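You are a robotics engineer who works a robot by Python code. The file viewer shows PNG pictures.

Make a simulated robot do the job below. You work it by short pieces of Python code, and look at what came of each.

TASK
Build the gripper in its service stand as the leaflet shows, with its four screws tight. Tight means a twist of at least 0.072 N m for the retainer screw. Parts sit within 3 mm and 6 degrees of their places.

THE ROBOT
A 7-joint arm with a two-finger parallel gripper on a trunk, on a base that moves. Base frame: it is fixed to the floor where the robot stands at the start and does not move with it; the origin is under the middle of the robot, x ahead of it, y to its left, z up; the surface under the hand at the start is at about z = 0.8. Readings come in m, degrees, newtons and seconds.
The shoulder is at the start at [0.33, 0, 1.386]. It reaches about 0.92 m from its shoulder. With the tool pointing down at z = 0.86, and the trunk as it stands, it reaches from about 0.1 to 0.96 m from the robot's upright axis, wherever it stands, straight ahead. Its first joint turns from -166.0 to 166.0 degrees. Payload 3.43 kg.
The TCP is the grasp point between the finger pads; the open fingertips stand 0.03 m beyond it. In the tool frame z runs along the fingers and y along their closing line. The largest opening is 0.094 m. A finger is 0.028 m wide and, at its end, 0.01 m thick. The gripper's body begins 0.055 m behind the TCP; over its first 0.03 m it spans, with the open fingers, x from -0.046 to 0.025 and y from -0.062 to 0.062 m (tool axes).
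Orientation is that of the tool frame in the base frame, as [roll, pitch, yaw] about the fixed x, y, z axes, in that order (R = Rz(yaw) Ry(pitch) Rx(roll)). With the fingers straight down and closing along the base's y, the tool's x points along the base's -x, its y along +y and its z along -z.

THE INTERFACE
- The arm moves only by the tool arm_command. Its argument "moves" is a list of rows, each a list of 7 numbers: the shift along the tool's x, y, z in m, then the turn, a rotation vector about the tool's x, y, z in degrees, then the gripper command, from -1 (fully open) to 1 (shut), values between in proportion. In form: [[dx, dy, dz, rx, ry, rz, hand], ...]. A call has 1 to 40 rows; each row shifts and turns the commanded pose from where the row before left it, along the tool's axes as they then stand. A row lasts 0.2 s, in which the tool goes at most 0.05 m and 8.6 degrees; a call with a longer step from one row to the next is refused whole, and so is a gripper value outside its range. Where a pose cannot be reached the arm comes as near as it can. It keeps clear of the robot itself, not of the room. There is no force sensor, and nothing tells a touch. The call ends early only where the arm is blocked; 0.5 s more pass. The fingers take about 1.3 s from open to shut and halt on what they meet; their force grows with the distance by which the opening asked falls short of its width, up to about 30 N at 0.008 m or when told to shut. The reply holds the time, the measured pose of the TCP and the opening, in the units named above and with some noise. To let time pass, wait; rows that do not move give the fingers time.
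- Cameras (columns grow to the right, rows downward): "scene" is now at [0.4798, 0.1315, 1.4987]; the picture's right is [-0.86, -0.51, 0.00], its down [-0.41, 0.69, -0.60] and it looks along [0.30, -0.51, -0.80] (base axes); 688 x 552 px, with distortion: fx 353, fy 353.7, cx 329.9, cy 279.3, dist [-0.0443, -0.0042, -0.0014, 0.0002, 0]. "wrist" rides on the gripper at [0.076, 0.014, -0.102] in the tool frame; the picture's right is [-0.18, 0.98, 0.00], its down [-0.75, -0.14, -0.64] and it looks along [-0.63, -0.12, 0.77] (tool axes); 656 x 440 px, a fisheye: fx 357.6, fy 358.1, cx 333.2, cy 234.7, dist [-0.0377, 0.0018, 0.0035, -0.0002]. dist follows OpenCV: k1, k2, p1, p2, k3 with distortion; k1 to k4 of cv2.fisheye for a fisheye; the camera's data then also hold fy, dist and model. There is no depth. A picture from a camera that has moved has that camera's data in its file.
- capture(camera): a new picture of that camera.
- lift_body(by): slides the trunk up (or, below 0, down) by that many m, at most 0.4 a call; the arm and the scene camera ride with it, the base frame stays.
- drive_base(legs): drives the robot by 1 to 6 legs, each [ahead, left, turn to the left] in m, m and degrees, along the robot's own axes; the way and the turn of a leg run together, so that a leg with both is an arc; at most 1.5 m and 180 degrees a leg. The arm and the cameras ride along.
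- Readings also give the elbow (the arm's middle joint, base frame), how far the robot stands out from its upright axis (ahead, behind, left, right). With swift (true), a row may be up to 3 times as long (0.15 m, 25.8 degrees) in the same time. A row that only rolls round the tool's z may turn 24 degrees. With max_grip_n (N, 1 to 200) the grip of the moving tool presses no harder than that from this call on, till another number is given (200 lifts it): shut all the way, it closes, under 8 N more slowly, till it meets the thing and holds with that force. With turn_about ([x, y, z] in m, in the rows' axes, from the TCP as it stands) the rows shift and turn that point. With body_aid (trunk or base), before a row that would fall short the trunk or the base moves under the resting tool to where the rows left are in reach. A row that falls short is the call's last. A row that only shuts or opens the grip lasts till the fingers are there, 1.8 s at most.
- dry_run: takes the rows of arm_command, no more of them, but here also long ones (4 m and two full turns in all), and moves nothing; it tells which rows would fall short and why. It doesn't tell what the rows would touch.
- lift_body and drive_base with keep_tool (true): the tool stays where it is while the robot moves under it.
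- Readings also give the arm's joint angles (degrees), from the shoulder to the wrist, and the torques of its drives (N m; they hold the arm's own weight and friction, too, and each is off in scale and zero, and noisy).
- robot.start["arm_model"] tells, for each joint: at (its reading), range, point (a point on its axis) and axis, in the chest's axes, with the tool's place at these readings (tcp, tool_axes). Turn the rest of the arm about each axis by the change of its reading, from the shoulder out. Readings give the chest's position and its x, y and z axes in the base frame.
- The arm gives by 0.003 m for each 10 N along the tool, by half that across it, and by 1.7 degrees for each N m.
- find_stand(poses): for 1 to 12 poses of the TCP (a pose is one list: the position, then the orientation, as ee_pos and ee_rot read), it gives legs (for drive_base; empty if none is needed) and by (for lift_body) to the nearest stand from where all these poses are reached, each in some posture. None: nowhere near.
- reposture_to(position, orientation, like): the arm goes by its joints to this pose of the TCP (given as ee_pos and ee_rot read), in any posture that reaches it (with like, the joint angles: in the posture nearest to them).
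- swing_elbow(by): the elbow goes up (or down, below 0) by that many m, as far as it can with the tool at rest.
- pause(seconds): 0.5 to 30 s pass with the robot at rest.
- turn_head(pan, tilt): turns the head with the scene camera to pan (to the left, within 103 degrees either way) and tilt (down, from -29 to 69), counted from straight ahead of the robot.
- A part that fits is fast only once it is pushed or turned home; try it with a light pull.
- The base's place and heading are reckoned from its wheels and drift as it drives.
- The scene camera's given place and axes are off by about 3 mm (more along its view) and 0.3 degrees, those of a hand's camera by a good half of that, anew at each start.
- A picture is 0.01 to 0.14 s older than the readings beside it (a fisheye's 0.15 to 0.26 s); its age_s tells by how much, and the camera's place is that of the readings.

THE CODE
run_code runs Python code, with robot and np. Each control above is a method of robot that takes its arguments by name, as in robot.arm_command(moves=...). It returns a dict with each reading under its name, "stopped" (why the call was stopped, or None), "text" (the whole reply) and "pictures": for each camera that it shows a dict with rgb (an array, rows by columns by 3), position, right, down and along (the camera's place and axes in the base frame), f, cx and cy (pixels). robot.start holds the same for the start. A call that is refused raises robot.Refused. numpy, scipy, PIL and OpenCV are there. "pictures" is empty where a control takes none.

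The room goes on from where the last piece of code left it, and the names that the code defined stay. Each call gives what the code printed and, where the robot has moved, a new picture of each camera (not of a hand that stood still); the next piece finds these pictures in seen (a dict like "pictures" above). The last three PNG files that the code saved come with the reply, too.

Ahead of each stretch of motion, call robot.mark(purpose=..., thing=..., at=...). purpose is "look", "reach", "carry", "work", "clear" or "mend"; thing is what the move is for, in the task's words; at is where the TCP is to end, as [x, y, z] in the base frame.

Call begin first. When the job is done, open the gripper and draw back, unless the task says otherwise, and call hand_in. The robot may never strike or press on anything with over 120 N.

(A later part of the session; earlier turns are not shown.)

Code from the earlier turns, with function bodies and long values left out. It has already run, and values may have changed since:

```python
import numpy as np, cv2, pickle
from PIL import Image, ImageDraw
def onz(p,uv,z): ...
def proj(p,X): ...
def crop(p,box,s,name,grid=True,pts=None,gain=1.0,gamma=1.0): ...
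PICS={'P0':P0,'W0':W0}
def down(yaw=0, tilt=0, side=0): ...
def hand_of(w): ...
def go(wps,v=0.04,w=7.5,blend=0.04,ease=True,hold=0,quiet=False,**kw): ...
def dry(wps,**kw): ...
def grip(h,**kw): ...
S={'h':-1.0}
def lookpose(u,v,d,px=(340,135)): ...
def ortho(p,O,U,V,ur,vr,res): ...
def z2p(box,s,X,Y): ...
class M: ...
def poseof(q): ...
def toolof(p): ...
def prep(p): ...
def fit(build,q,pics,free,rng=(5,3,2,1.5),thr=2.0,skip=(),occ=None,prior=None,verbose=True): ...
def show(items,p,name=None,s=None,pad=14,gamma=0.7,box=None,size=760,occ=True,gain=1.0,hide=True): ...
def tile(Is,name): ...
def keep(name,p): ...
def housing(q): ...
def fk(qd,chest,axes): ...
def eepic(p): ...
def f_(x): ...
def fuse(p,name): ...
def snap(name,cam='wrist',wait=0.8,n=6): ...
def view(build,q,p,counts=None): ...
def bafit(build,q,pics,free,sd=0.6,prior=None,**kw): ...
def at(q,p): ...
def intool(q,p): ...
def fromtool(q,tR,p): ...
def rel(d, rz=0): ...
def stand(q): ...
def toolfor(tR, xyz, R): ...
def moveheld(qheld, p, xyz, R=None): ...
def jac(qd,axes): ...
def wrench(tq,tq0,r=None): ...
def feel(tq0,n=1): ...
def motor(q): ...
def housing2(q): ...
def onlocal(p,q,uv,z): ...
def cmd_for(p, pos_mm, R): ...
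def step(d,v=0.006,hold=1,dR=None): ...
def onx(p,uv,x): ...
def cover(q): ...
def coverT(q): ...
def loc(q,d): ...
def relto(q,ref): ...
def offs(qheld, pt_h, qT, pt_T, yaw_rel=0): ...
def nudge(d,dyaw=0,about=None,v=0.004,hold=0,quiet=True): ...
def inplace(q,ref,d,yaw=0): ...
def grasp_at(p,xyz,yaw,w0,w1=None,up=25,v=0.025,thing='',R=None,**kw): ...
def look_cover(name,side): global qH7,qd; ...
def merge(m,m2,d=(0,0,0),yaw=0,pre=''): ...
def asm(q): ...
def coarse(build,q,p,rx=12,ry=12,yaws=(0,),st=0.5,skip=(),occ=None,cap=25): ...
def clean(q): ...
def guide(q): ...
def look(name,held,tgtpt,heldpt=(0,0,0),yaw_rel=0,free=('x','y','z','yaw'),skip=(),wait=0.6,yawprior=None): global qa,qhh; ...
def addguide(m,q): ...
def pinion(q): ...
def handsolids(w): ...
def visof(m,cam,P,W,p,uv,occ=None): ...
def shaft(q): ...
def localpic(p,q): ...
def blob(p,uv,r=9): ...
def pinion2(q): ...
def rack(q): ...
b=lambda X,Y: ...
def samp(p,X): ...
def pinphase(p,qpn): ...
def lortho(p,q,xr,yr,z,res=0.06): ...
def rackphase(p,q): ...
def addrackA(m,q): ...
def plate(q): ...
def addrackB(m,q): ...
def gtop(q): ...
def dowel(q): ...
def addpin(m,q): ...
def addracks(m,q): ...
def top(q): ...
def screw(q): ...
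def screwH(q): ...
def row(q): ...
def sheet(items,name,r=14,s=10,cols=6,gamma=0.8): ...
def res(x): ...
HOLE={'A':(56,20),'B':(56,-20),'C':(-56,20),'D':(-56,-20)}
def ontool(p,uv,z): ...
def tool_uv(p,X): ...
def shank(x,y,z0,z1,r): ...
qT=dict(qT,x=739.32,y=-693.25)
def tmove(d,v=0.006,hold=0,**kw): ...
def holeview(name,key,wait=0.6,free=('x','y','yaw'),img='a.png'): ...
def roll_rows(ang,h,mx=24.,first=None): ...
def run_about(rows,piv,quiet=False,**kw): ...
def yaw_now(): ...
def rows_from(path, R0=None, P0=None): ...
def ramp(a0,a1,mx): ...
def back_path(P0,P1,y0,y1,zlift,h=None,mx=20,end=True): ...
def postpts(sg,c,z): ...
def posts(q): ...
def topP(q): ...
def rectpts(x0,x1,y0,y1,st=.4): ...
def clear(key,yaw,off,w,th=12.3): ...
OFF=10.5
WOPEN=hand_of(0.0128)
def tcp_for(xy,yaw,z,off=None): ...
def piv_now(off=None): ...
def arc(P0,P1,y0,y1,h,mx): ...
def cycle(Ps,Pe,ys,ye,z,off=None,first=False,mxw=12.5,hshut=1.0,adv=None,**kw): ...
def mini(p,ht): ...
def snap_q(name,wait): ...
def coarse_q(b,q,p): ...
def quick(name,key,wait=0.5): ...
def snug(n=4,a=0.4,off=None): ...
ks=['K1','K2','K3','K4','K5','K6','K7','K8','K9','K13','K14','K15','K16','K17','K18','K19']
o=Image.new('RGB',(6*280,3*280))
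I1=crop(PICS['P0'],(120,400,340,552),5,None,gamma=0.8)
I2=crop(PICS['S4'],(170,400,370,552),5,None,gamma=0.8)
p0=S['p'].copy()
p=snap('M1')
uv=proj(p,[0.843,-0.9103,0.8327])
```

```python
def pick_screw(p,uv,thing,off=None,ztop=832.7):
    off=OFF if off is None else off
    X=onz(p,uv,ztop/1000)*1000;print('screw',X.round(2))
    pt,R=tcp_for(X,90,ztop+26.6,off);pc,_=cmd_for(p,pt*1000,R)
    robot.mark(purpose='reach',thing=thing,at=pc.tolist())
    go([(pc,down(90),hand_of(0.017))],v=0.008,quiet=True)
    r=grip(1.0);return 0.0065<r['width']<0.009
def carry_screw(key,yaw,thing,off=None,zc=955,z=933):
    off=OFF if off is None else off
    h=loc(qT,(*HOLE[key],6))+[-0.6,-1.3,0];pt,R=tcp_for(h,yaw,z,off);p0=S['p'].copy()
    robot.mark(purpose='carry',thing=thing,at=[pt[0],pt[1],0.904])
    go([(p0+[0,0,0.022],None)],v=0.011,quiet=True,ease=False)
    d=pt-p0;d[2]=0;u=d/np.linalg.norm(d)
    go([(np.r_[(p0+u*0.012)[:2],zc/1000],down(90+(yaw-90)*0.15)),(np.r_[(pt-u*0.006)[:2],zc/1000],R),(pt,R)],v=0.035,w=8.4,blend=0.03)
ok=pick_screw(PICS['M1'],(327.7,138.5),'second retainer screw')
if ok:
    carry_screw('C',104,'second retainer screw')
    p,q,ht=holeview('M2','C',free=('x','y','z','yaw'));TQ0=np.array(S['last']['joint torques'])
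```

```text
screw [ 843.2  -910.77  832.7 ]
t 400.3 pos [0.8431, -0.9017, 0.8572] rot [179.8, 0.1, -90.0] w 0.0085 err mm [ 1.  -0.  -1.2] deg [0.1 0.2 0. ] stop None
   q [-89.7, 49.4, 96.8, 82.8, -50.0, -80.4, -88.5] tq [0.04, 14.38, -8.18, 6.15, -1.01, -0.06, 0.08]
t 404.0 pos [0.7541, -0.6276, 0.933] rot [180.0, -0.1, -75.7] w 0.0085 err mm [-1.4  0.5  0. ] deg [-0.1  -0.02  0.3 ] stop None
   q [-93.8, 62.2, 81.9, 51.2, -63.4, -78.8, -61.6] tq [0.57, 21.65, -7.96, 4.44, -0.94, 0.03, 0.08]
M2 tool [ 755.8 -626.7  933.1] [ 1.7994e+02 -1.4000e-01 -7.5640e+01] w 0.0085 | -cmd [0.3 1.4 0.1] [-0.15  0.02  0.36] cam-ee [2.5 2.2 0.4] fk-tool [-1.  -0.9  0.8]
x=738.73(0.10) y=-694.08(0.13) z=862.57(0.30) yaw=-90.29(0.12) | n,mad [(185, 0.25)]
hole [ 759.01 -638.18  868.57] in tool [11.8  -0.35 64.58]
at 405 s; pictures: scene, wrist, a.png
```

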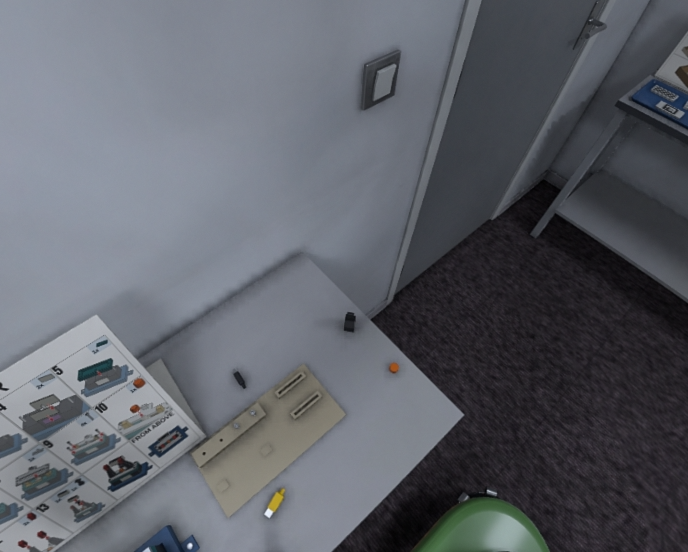

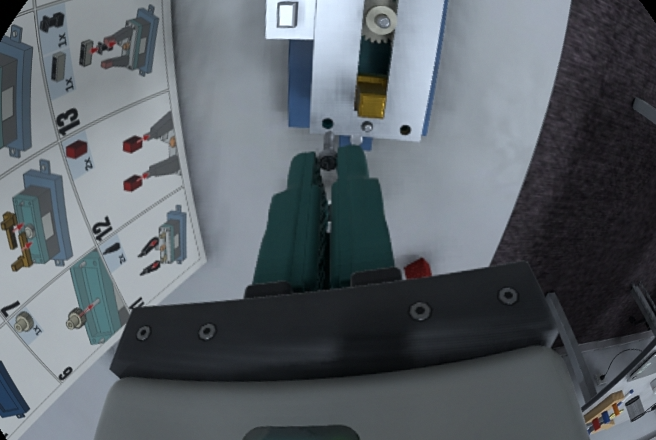

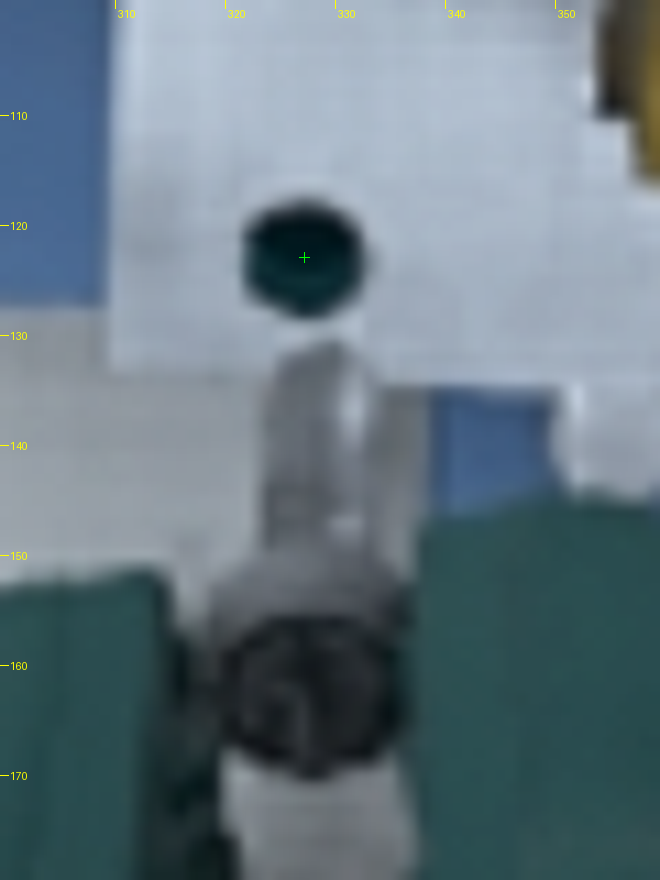

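```python
print(ontool(p,(327.8,162.6),24.8).round(2),tool_uv(p,(12,0,53.8)))
tmove((1.8,-0.45,7.8))
p,q,ht=holeview('M3','C',free=('x','y','z','yaw'));TQ0=np.array(S['last']['joint torques'])
```

```text
[10.1   0.18 24.8 ] [327.49276195 130.74751324]
M3 tool [ 758.4 -628.4  924.6] [ 1.7998e+02 -1.5000e-01 -7.5710e+01] w 0.0085 | -cmd [ 2.   1.3 -0.6] [-0.15 -0.02  0.29] cam-ee [1.4 1.9 0.2] fk-tool [-2.5 -0.2  1.9]
x=739.97(0.08) y=-693.97(0.12) z=861.95(0.25) yaw=-90.45(0.11) | n,mad [(196, 0.28)]
hole [ 760.41 -638.13  867.95] in tool [ 9.74  0.42 56.68]
at 406 s; pictures: scene, wrist, a.png
```

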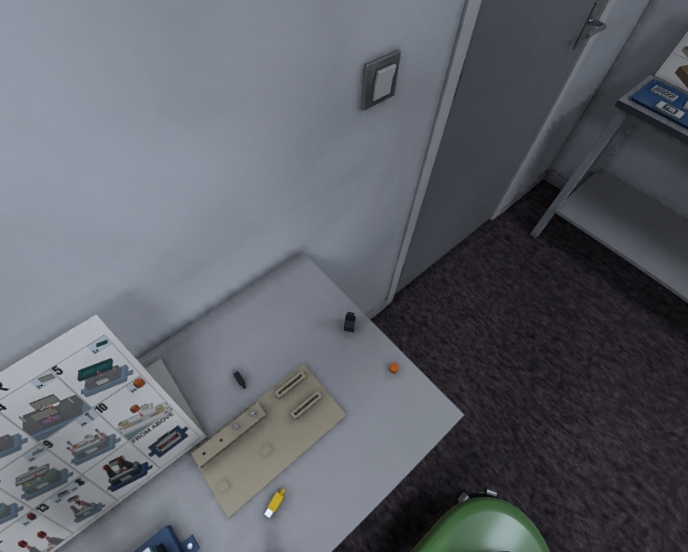

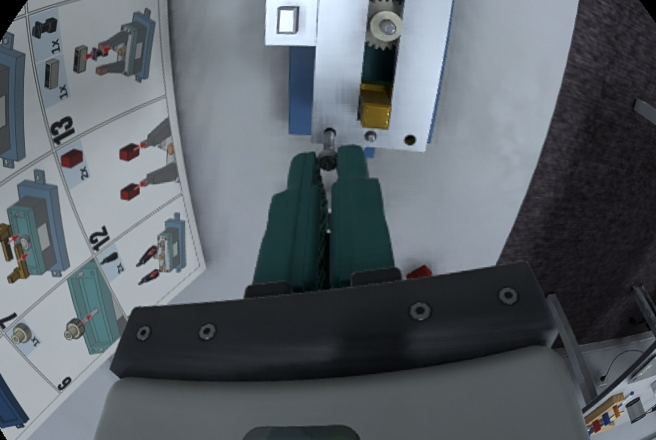

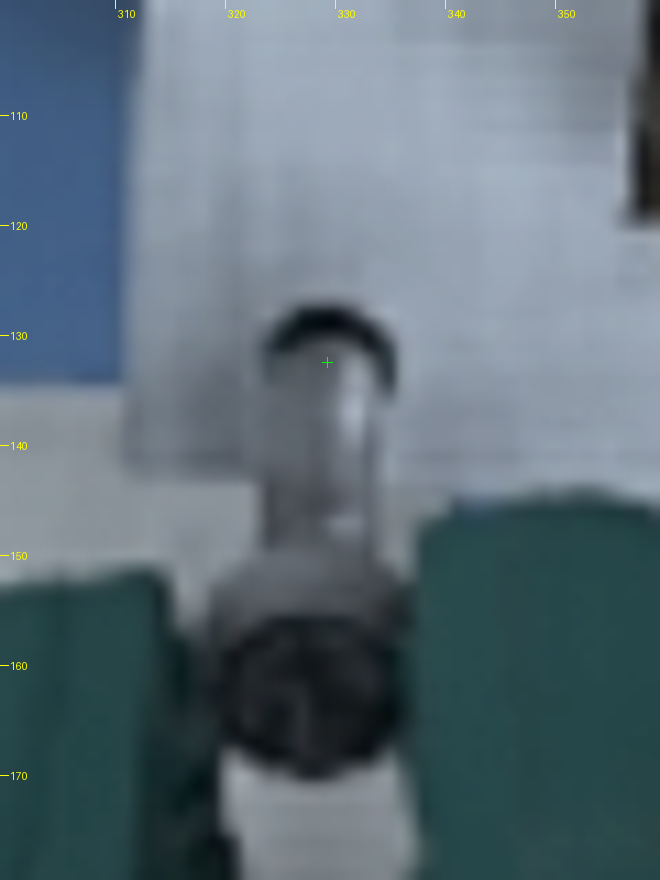

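```python
def insert_screw(dxy,gap):
    global TQ0
    d=S['R']@np.array([*dxy,0])
    F,e=step([d[0],d[1],-(gap+3.5)],v=0.004)
    if F[2]>4.5: print('resting on rim');return False
    z0=S['last']['ee_pos'][2]
    F,e=step([0,0,-(21-3.5)-1.5],v=0.006)
    print('went down',round((z0-S['last']['ee_pos'][2])*1000,1))
    return (z0-S['last']['ee_pos'][2])>0.0145
ok=insert_screw((-0.2,0.35),2.9)
p,q,ht=quick('M4','C');feel(TQ0);mini(p,ht).save('a.png')
```

```text
cmd [ 756.  -629.7  918.8] ee-cmd [ 0.8  0.6 -0.5] w 0.0085 F [ 1.3  2.3 -1.2] M [-0.63  0.2  -0.04]
cmd [ 756.  -629.7  899.8] ee-cmd [0.6 0.5 3. ] w 0.0085 F [-4.  -4.3  7.3] M [ 0.57 -0.46  0.03]
went down 15.5
    M4 hole in tool [1.04e+01 1.00e-02 3.32e+01] tq [0.61, 19.59, -6.36, 4.18, -0.64, 0.41, 0.08]
   F [-0.6  1.   4.9] M [-0.56  0.17 -0.  ]
at 409 s; pictures: scene, wrist, a.png
```

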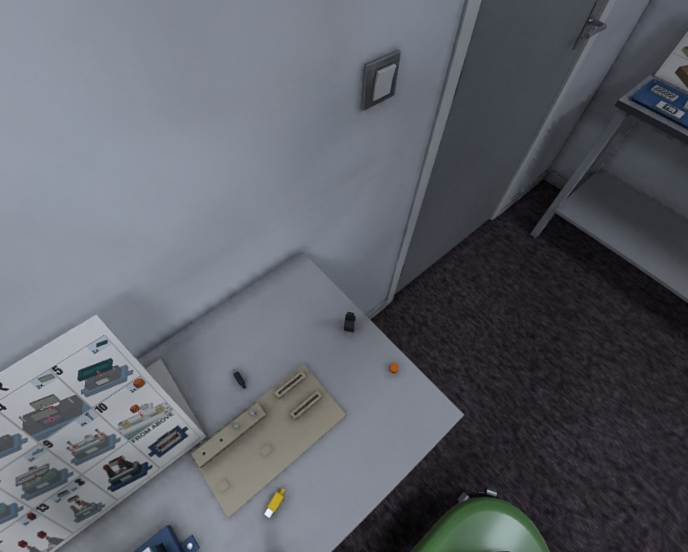

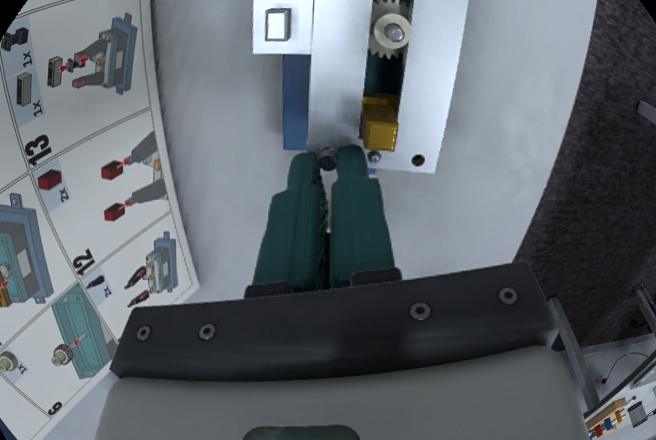

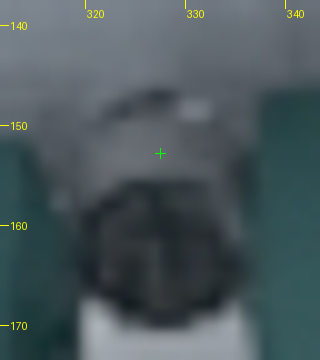

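```python
def start_screw(ang,off,thing):
    global TQ0
    P=piv_now(off);ye=yaw_now()-ang
    robot.mark(purpose='work',thing=thing,at=tcp_for(P,ye,903,off)[0].tolist())
    r=run_about(roll_rows(ang,1.0,12.5),(off,0,0),swift=True)
    TQ0=np.array(r['joint torques']);z0=r['ee_pos'][2];ez=(z0-S['p'][2])*1000
    F,e=step([0,0,ez+2.0],v=0.005,hold=1);dz=(S['last']['ee_pos'][2]-z0)*1000;print('rose',round(dz,1))
    return dz
dz=start_screw(128,10.2,'second retainer screw')
```

```text
t 411.4 pos [0.7665, -0.641, 0.9013] rot [-179.9, -0.4, 156.1] w 0.0085 err mm [-1.3  2.7  1.5] deg [0.07 0.41 0.1 ] stop None
   q [-91.2, 63.1, 90.3, 47.9, -69.2, -72.3, 64.4] tq [0.67, 18.59, -6.62, 3.81, -1.07, 0.14, 0.09]
cmd [ 767.8 -643.7  903.3] ee-cmd [-1.4  2.6 -1.8] w 0.0085 F [ 0.7  1.4 -6.1] M [ 0.16 -0.13  0.02]
rose 0.2
at 412 s; pictures: scene, wrist
```

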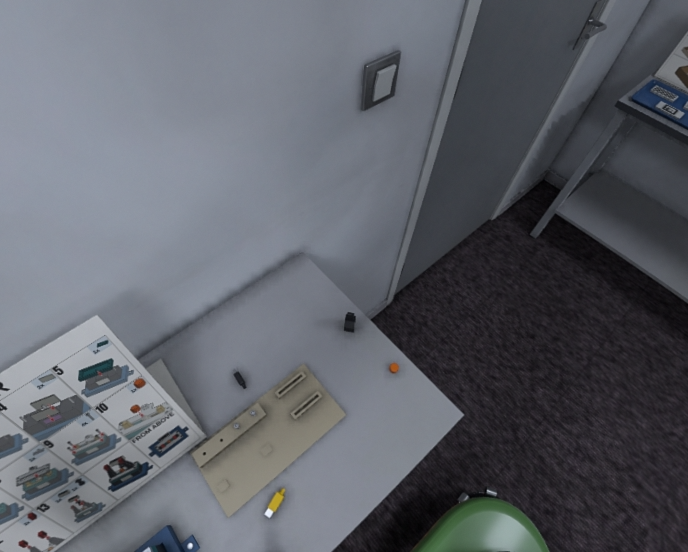

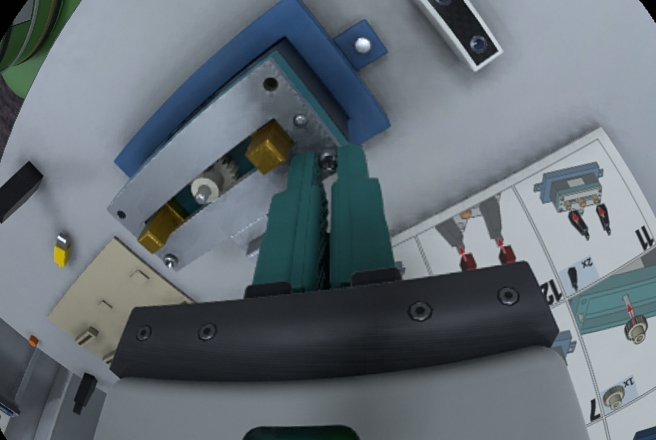

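```python
def leave_screw(thing,to,yaw,mid):
    grip(hand_of(0.013),quiet=True)
    robot.mark(purpose='reach',thing=thing,at=[to[0],to[1],0.859])
    p0=S['p'].copy();y0=yaw_now();y0=y0+360*round((mid-y0)/360);to=np.array(to)
    a=p0+[0,0,0.028];b=np.r_[p0[:2]+(to-p0[:2])*0.25,0.938];c=np.r_[p0[:2]+(to-p0[:2])*0.8,0.925]
    return go([(a,None),(b,down(y0+(yaw-y0)*0.3),hand_of(0.016)),(c,down(y0+(yaw-y0)*0.85),hand_of(0.02)),(np.r_[to,0.892],down(yaw)),(np.r_[to,0.876],None)],v=0.035,w=8.4,blend=0.02)
leave_screw('third retainer screw',(0.8427,-0.936),90,0)
p=snap('M5')
uv=proj(p,[0.8435,-0.9455,0.8327]);print(uv)
crop(p,(uv[0]-30,uv[1]-35,uv[0]+30,uv[1]+25),12,'a.png',gamma=0.8,pts=[uv])
```

```text
t 416.6 pos [0.8426, -0.935, 0.876] rot [179.7, 0.3, -89.9] w 0.02 err mm [-0.1  1.   0. ] deg [0.3 0.3 0.1] stop None
   q [-92.1, 41.2, 90.5, 90.7, -41.0, -90.4, -88.1] tq [-0.62, 12.7, -7.13, 7.44, -1.05, -0.01, 0.11]
M5 tool [ 844.2 -934.9  876.6] [179.78   0.21 -89.92] w 0.02 | -cmd [1.5 1.1 0.6] [0.21 0.22 0.09] cam-ee [ 3.2 -0.1  0.7] fk-tool [-1.6 -0.9 -1.3]
[328.9412999  141.58150996]
at 417 s; pictures: scene, wrist, a.png
```

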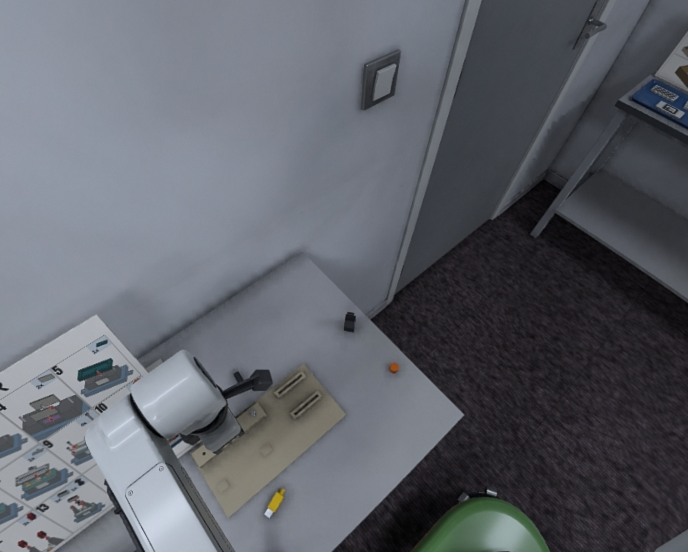

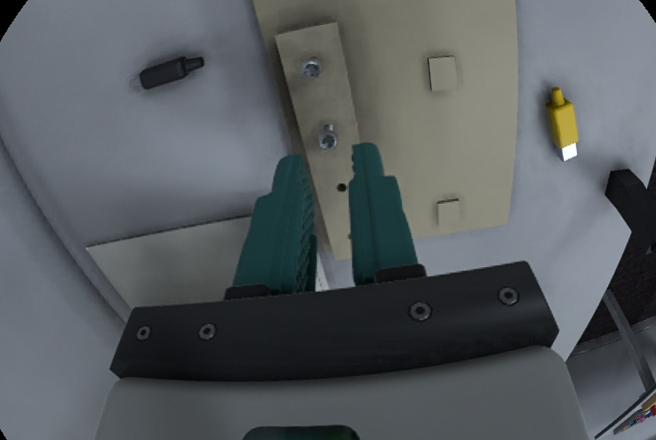

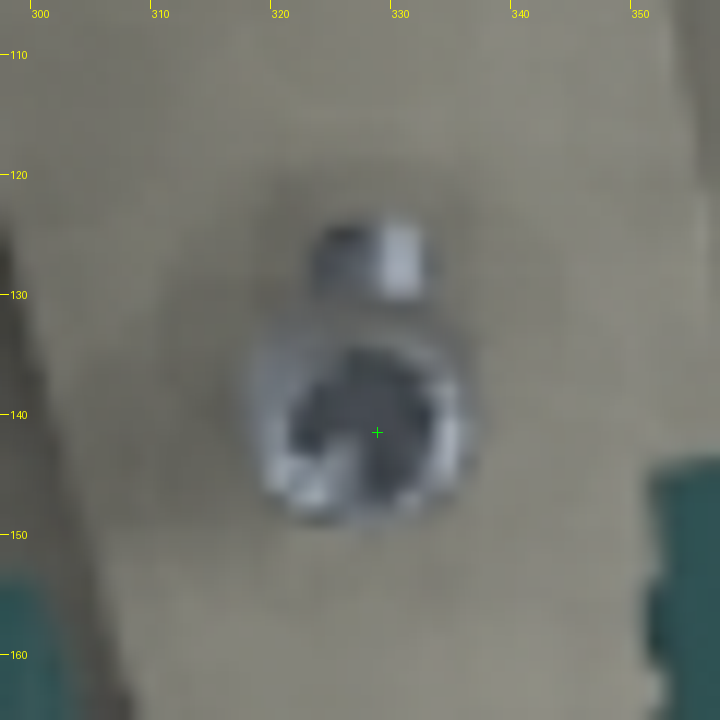

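```python
h=loc(qT,(*HOLE['D'],6));pt,R=tcp_for(h,192,926)
dry([(S['p']+[0,0,0.07],down(105)),(pt+[0,0,0.025],R),(pt-[0,0,0.026],R)],v=0.04,w=8.4)
ok=pick_screw(PICS['M5'],(327.8,141.0),'third retainer screw')
if ok:
    carry_screw('D',192,'third retainer screw',z=931)
    p,q,ht=holeview('M6','D',free=('x','y','z','yaw'));TQ0=np.array(S['last']['joint torques'])
```

```text
15 every row is in reach
screw [ 843.95 -945.89  832.7 ]
t 419.7 pos [0.8426, -0.9355, 0.8596] rot [179.7, 0.2, -89.9] w 0.008 err mm [0.2 1.  0.9] deg [0.2 0.3 0.1] stop None
   q [-92.0, 40.0, 90.9, 88.4, -39.9, -88.4, -87.1] tq [0.13, 11.78, -6.94, 7.48, -1.0, -0.05, 0.13]
t 424.0 pos [0.707, -0.6385, 0.931] rot [-179.6, 0.0, 12.1] w 0.008 err mm [-0.8  2.5  0. ] deg [0.39 0.08 0.1 ] stop None
   q [-99.4, 45.1, 55.0, 65.7, -35.3, -94.3, -140.5] tq [-0.1, 19.01, -5.88, 8.12, -0.98, -0.02, 0.07]
M6 tool [ 707.6 -638.4  930.9] [-1.7963e+02 -3.0000e-02  1.2140e+01] w 0.008 | -cmd [-0.2  2.6 -0.1] [0.37 0.05 0.14] cam-ee [ 0.5  1.  -0.1] fk-tool [-1.2 -1.9 -0.5]
x=738.88(0.05) y=-692.70(0.06) z=863.02(0.17) yaw=-90.20(0.06) | n,mad [(308, 0.28)]
hole [ 719.07 -636.63  869.02] in tool [11.61  1.1  61.84]
at 425 s; pictures: scene, wrist, a.png
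```

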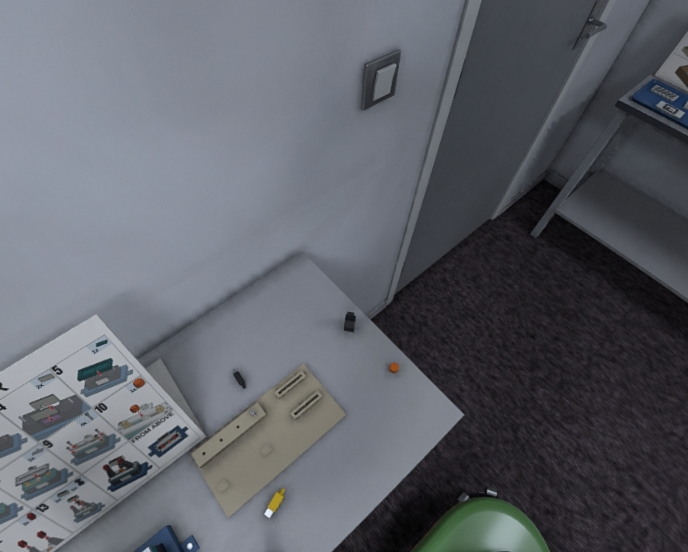

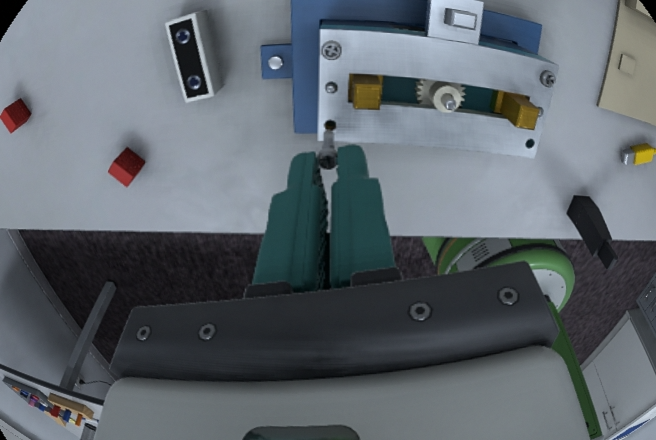

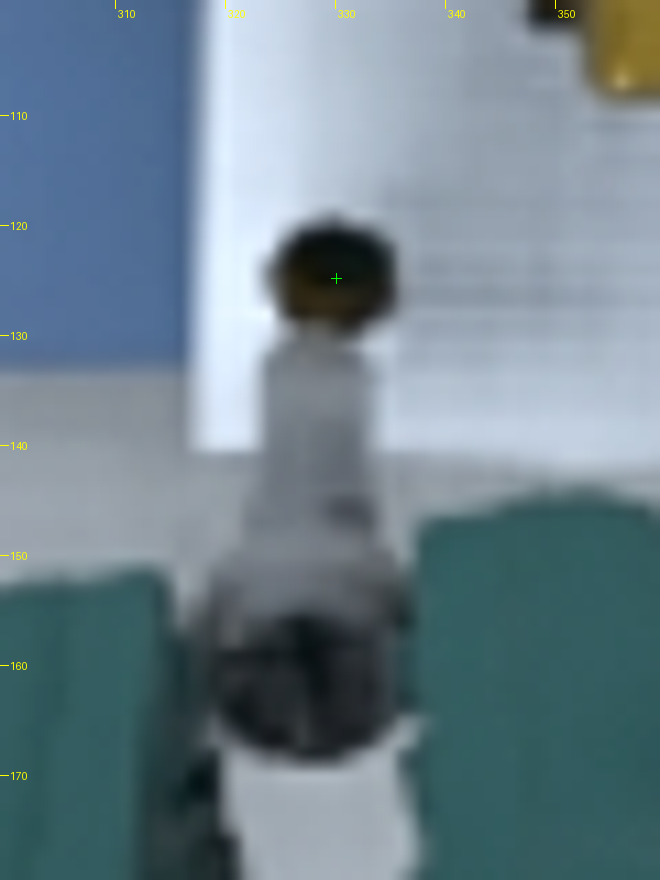

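```python
print(ontool(p,(327.3,161.3),26.8).round(2),tool_uv(p,(11.7,0,55.8)))
tmove((1.8,1.05,3.3))
p,q,ht=holeview('M7','D',free=('x','y','z','yaw'));TQ0=np.array(S['last']['joint torques'])
d=ht[:2]-[9.75,0.0]
if np.abs(d).max()<1.3:
    ok=insert_screw(d,ht[2]-55.8-0.4)
    p,q,ht=quick('M8','D');feel(TQ0);mini(p,ht).save('b.png')
```

```text
[ 9.69 -0.14 26.8 ] [327.67141042 129.68851541]
M7 tool [ 709.8 -639.5  927.6] [-1.7975e+02  5.0000e-02  1.2140e+01] w 0.008 | -cmd [ 0.   2.2 -0.1] [0.24 0.1  0.14] cam-ee [ 2.   3.6 -0.1] fk-tool [-1.5 -3.  -1.3]
x=739.38(0.05) y=-692.60(0.07) z=863.45(0.18) yaw=-90.18(0.07) | n,mad [(305, 0.31)]
hole [ 719.56 -636.54  869.45] in tool [10.2  -0.57 58.19]
cmd [ 710.1 -641.   922.2] ee-cmd [-0.2  0.5  0.2] w 0.008 F [-2.6 -1.6  0.7] M [ 0.38 -0.22  0.02]
cmd [ 710.1 -641.   903.2] ee-cmd [-0.7  1.8  1. ] w 0.0081 F [0.2 1.4 0.6] M [-0.1   0.48  0.01]
went down 18.2
    M8 hole in tool [ 9.57  0.24 35.19] tq [0.85, 19.0, -5.53, 8.58, -1.38, 0.04, 0.07]
   F [-0.5  3.7 -0.9] M [-0.58  0.17 -0.02]
at 428 s; pictures: scene, wrist, a.png, b.png
```

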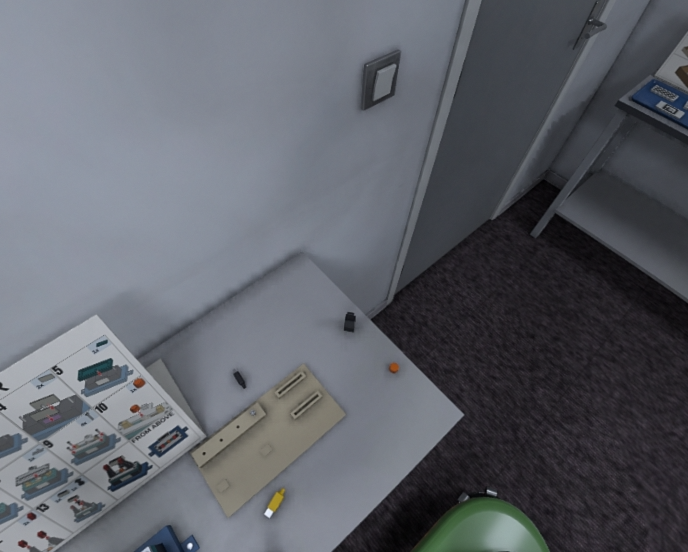

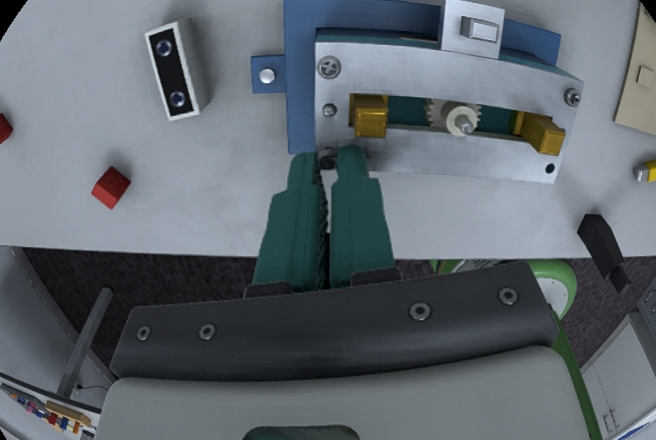

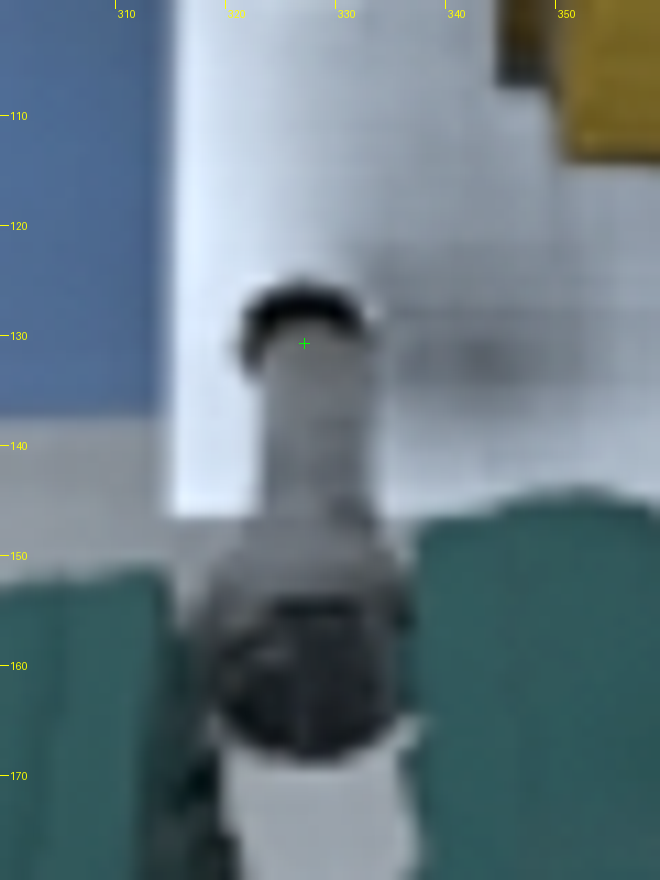

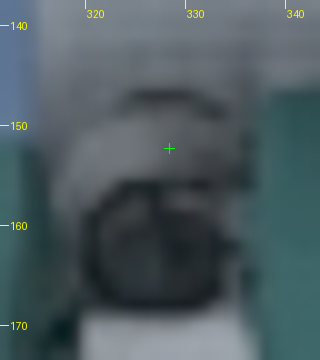

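```python
F,e=step([0,0.4,-2.0],v=0.004,hold=0)
dz=start_screw(112,9.7,'third retainer screw')
if dz<1.0:
    leave_screw('fourth retainer screw',(0.8432,-0.9915),-90,80)
    p=snap('M9')
    uv=proj(p,[0.8435,-0.981,0.8327]);print(uv)
    crop(p,(uv[0]-30,uv[1]-35,uv[0]+30,uv[1]+25),12,'a.png',gamma=0.8,pts=[uv])
```

```text
cmd [ 710.1 -640.6  901.2] ee-cmd [-1.6  0.4  2.4] w 0.008 F [-6.1 -7.1  3.7] M [ 1.03 -0.42  0.02]
t 431.3 pos [0.7202, -0.628, 0.9026] rot [179.8, -0.1, -99.6] w 0.008 err mm [-1.1  1.   1.4] deg [-0.06  0.21  0.4 ] stop None
   q [-97.5, 53.5, 70.4, 53.7, -49.7, -82.5, -32.1] tq [2.54, 20.74, -6.96, 6.81, -1.56, 0.63, 0.05]
cmd [ 721.3 -629.   904.6] ee-cmd [-0.5 -0.3 -0.2] w 0.008 F [ 7.2  4.7 -7.1] M [-0.67  0.77  0.08]
rose 1.8
at 432 s; pictures: scene, wrist
```

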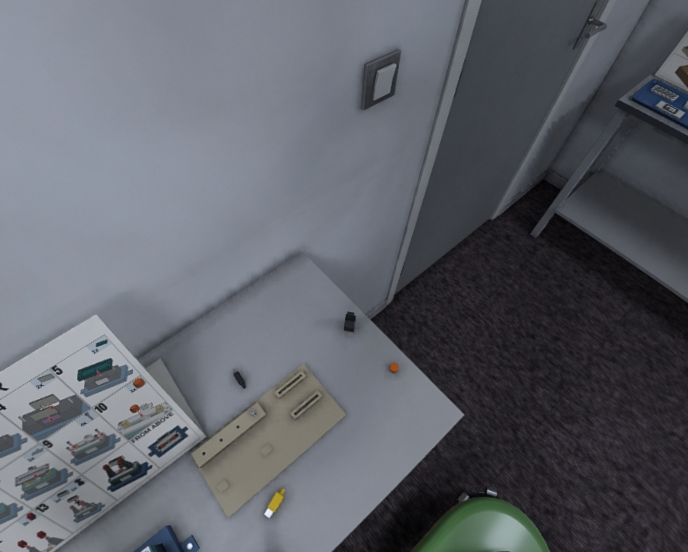

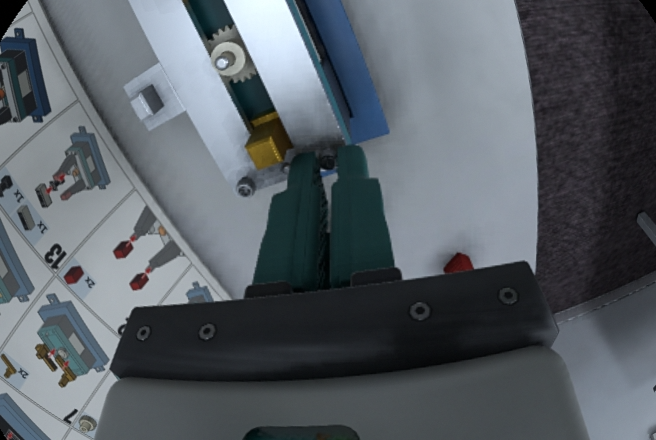

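```python
p,q,ht=quick('M9','D');I1=mini(p,ht)
P=piv_now(9.7);Pn=S['p']*1000+S['R']@np.r_[ht[:2],0];print(P,Pn)
robot.mark(purpose='mend',thing='third retainer screw',at=tcp_for(P,76,902,9.7)[0].tolist())
rows=rows_from(arc(P,P+[0,0.3,0],80,206,1.0,14),P0=P)
r=run_about(rows,(9.7,0,0),swift=True)
p,q,ht=quick('M10','D');tile([I1,mini(p,ht)],'a.png');TQ0=np.array(S['last']['joint torques'])
```

```text
M9 hole in tool [ 9.37 -0.67 35.46] tq [0.23, 22.75, -8.48, 7.11, -1.36, 0.07, 0.04]
[ 719.56979259 -638.56295913  904.6       ] [ 720.28989563 -638.35744422  904.6       ]
t 434.8 pos [0.7108, -0.6429, 0.9056] rot [-179.9, -0.1, 26.2] w 0.008 err mm [-0.1 -0.4  1. ] deg [ 0.13 -0.05  0.2 ] stop None
   q [-97.6, 42.9, 52.4, 62.7, -32.6, -91.7, -152.6] tq [-0.27, 18.87, -5.5, 8.15, -0.92, -0.06, 0.09]
    M10 hole in tool [ 9.21 -0.31 36.27] tq [0.41, 19.84, -6.05, 8.06, -0.98, 0.08, 0.12]
at 435 s; pictures: scene, wrist, a.png
```

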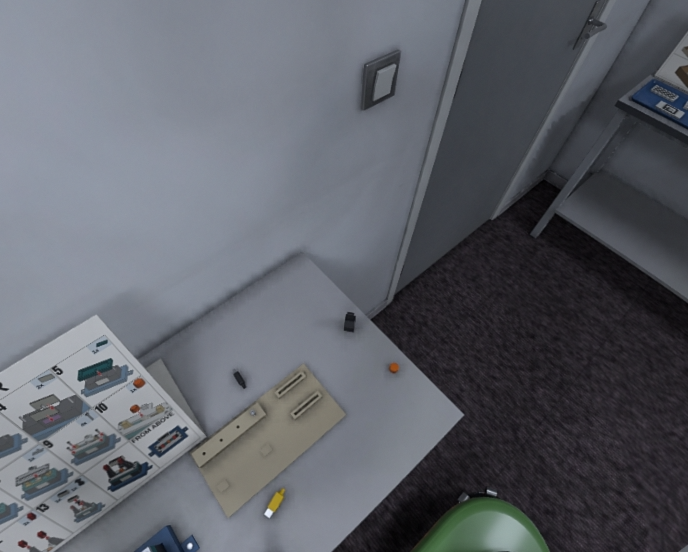

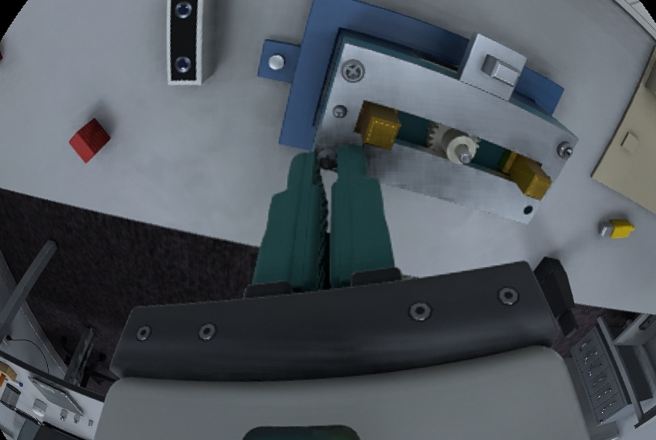

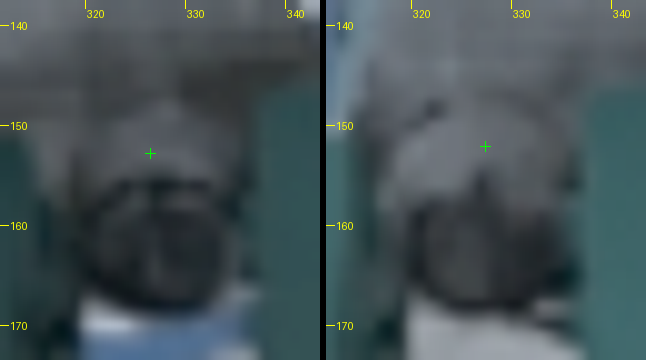

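```python
F,e=step([0,0,-5.2],v=0.004,hold=1)
dz=start_screw(130,9.3,'third retainer screw')
p,q,ht=quick('M11','D');mini(p,ht).save('a.png')
```

```text
cmd [ 710.9 -642.5  899.4] ee-cmd [-0.1  1.3  5.1] w 0.008 F [-2.2 -3.4  6.9] M [ 0.38 -0.05 -0.03]
t 438.8 pos [0.7203, -0.629, 0.9027] rot [179.9, -0.1, -103.9] w 0.008 err mm [-1.2  0.4  3.3] deg [-0.07  0.12  0.1 ] stop None
   q [-97.6, 53.9, 71.6, 53.4, -50.9, -81.7, -28.1] tq [1.39, 18.52, -5.64, 5.32, -0.77, 0.23, 0.04]
cmd [ 721.5 -629.4  904.7] ee-cmd [-0.9 -0.2 -0.8] w 0.008 F [  4.6   5.5 -11.2] M [-0.84  0.85  0.01]
rose 1.2
    M11 hole in tool [ 9.28 -0.65 35.23] tq [0.86, 22.7, -8.35, 7.13, -1.51, 0.0, 0.07]
at 440 s; pictures: scene, wrist, a.png
```

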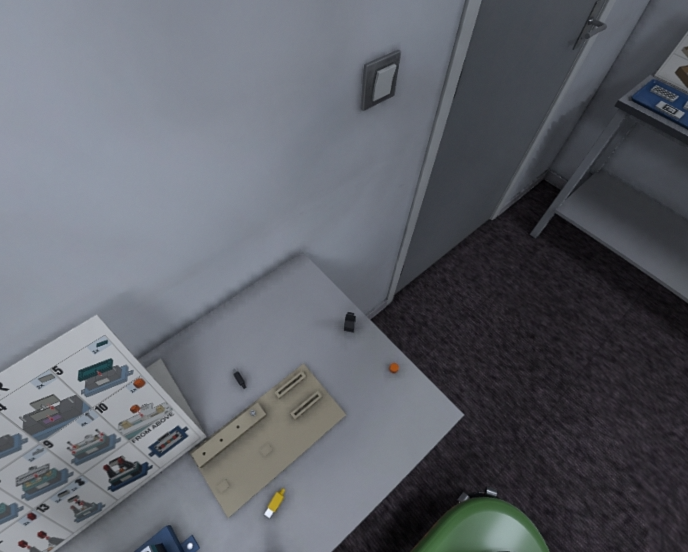

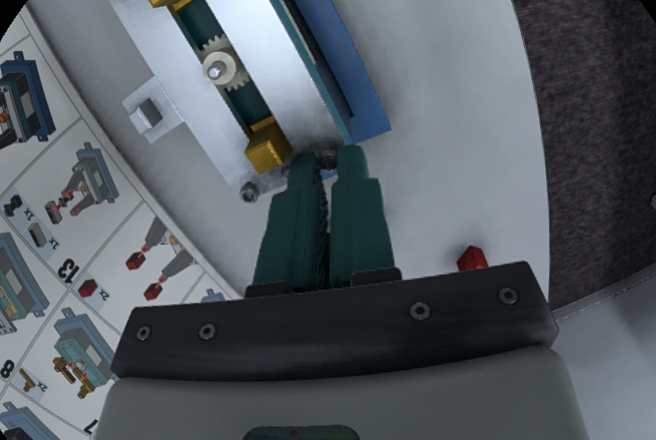

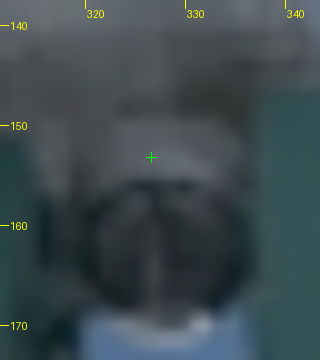

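```python
TQ0=np.array(S['last']['joint torques']);z0=S['last']['ee_pos'][2]
F,e=step([0,0,2.5],v=0.004,hold=1);print((S['last']['ee_pos'][2]-z0)*1000,S['last']['joint torques'])
p,q,ht=quick('M12','D');tile([mini(PICS['M11'],(9.28,-.65,35.23)),mini(p,ht)],'a.png')
```

```text
cmd [ 721.5 -629.4  907.2] ee-cmd [ 0.3  0.  -0.2] w 0.008 F [ 5.6  2.2 -2. ] M [-1.07  0.81  0.05]
2.8000000000000247 [-1.51, 23.86, -8.81, 6.89, -0.91, 0.22, 0.12]
    M12 hole in tool [ 8.76 -1.04 36.96] tq [-0.98, 24.25, -8.97, 6.56, -0.85, 0.2, 0.09]
at 441 s; pictures: scene, wrist, a.png
```

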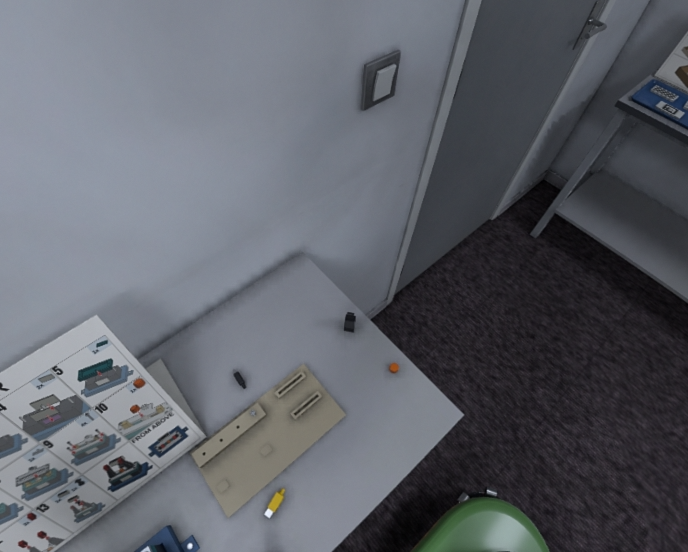

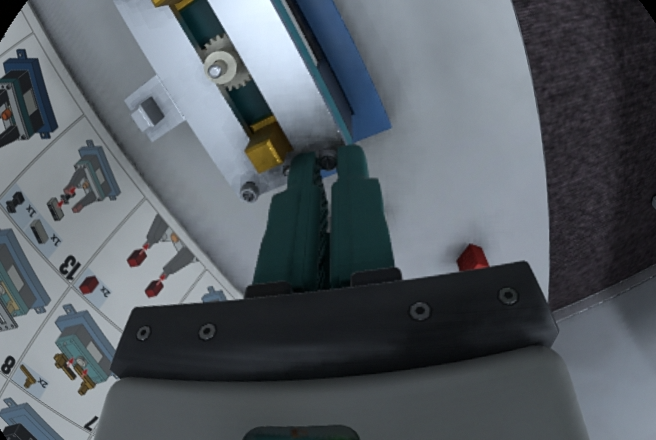

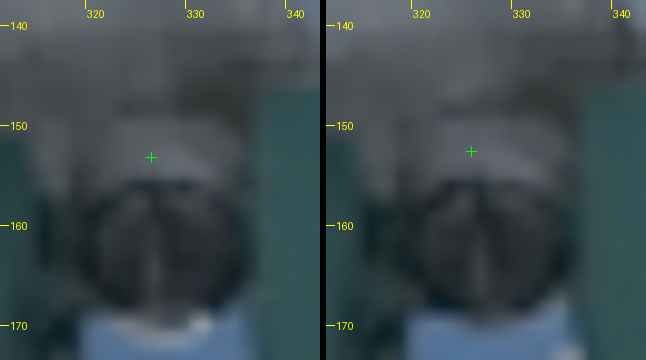

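```python
F,e=step([0.3,0,-4.0],v=0.004,hold=0)
leave_screw('fourth retainer screw',(0.8432,-0.9915),-90,80)
p=snap('M13')
uv=proj(p,[0.8435,-0.981,0.8327]);print(uv)
crop(p,(uv[0]-30,uv[1]-35,uv[0]+30,uv[1]+25),12,'a.png',gamma=0.8,pts=[uv])
```

```text
cmd [ 721.8 -629.4  903.2] ee-cmd [-0.6  1.1 -0.5] w 0.008 F [0.  1.  4.2] M [-0.23  0.14  0.06]
t 447.6 pos [0.8422, -0.9933, 0.8765] rot [-179.7, -0.4, 89.9] w 0.0201 err mm [-1.  -1.8  0.5] deg [ 0.4  0.3 -0.1] stop None
   q [-83.0, 56.6, 107.7, 94.1, -54.2, -78.0, 70.3] tq [-0.35, 13.39, -8.61, 5.82, -0.87, 0.04, 0.04]
M13 tool [ 842.3 -991.9  877.5] [-179.96   -0.34   90.04] w 0.0201 | -cmd [-0.9 -0.4  1.5] [0.34 0.04 0.04] cam-ee [-0.   2.9  1.3] fk-tool [ 0.2 -0.9  0.3]
[330.50218484 140.57172148]
at 448 s; pictures: scene, wrist, a.png
```

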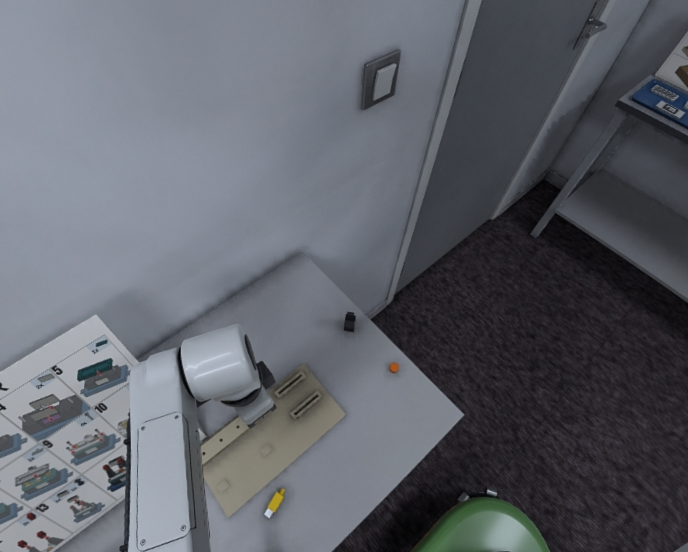

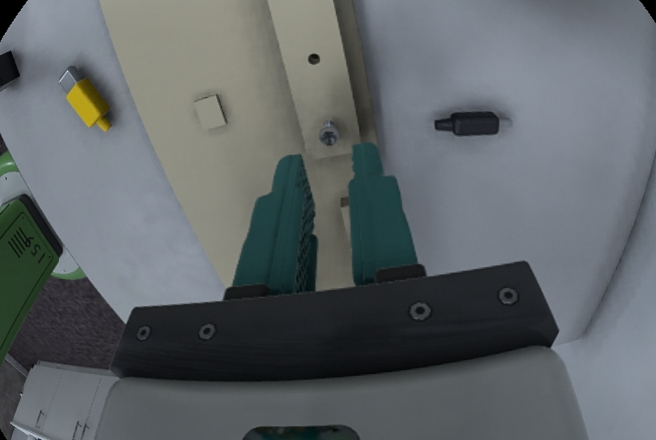

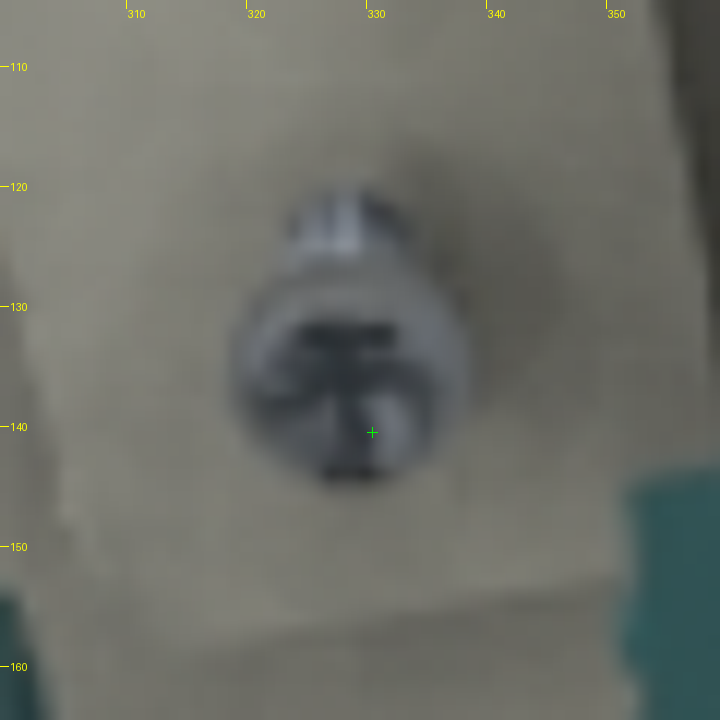

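```python
p=PICS['M13'];X=onz(p,(328.7,137.0),0.8327)*1000;print(X)
pt,R=tcp_for(X,-90,858.2,10.2);pc,_=cmd_for(p,pt*1000,R)
robot.mark(purpose='reach',thing='fourth retainer screw',at=pc.tolist())
go([(pc,R,hand_of(0.017))],v=0.008,quiet=True);r=grip(1.0)
if 0.0065<r['width']<0.009:
    h=loc(qT,(*HOLE['B'],6))+[-0.6,-1.0,0];pt,R=tcp_for(h,-90,930,10.2);p0=S['p'].copy()
    robot.mark(purpose='carry',thing='fourth retainer screw',at=[pt[0],pt[1],0.904])
    go([(p0+[0,0,0.022],None)],v=0.011,quiet=True,ease=False)
    go([(p0+[-0.005,0.01,0.075],None),(pt+[0.005,-0.01,0.018],R),(pt,R)],v=0.035,blend=0.03)
    p,q,ht=holeview('M14','B',free=('x','y','z','yaw'));TQ0=np.array(S['last']['joint torques'])
```

```text
[ 843.03411874 -979.06811784  832.7       ]
t 450.7 pos [0.8448, -0.9906, 0.8569] rot [-179.9, -0.3, 90.0] w 0.008 err mm [ 0.8 -1.7  0.2] deg [0.3 0.1 0. ] stop None
   q [-82.6, 55.2, 108.2, 90.8, -53.3, -75.7, 71.8] tq [-0.14, 13.82, -8.52, 5.67, -0.95, 0.0, 0.07]
t 454.1 pos [0.7202, -0.7605, 0.9319] rot [-179.8, 0.0, 90.0] w 0.008 err mm [0.8 0.2 1.9] deg [-0.   0.2 -0. ] stop None
   q [-107.8, 69.3, 106.9, 86.5, -69.3, -73.1, 105.6] tq [-0.51, 17.21, -9.45, 3.5, -0.82, 0.03, 0.1]
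M14 tool [ 718.9 -759.2  931.9] [-1.7983e+02  6.0000e-02  9.0160e+01] w 0.008 | -cmd [-0.5  1.5  1.9] [-0.06  0.17  0.16] cam-ee [-2.3  2.6  0.6] fk-tool [-0.4 -0.7  0.7]
x=738.56(0.09) y=-692.11(0.14) z=863.31(0.29) yaw=-89.79(0.15) | n,mad [(164, 0.27)]
hole [ 718.76 -748.19  869.31] in tool [11.1   0.12 62.55]
at 455 s; pictures: scene, wrist, a.png
```

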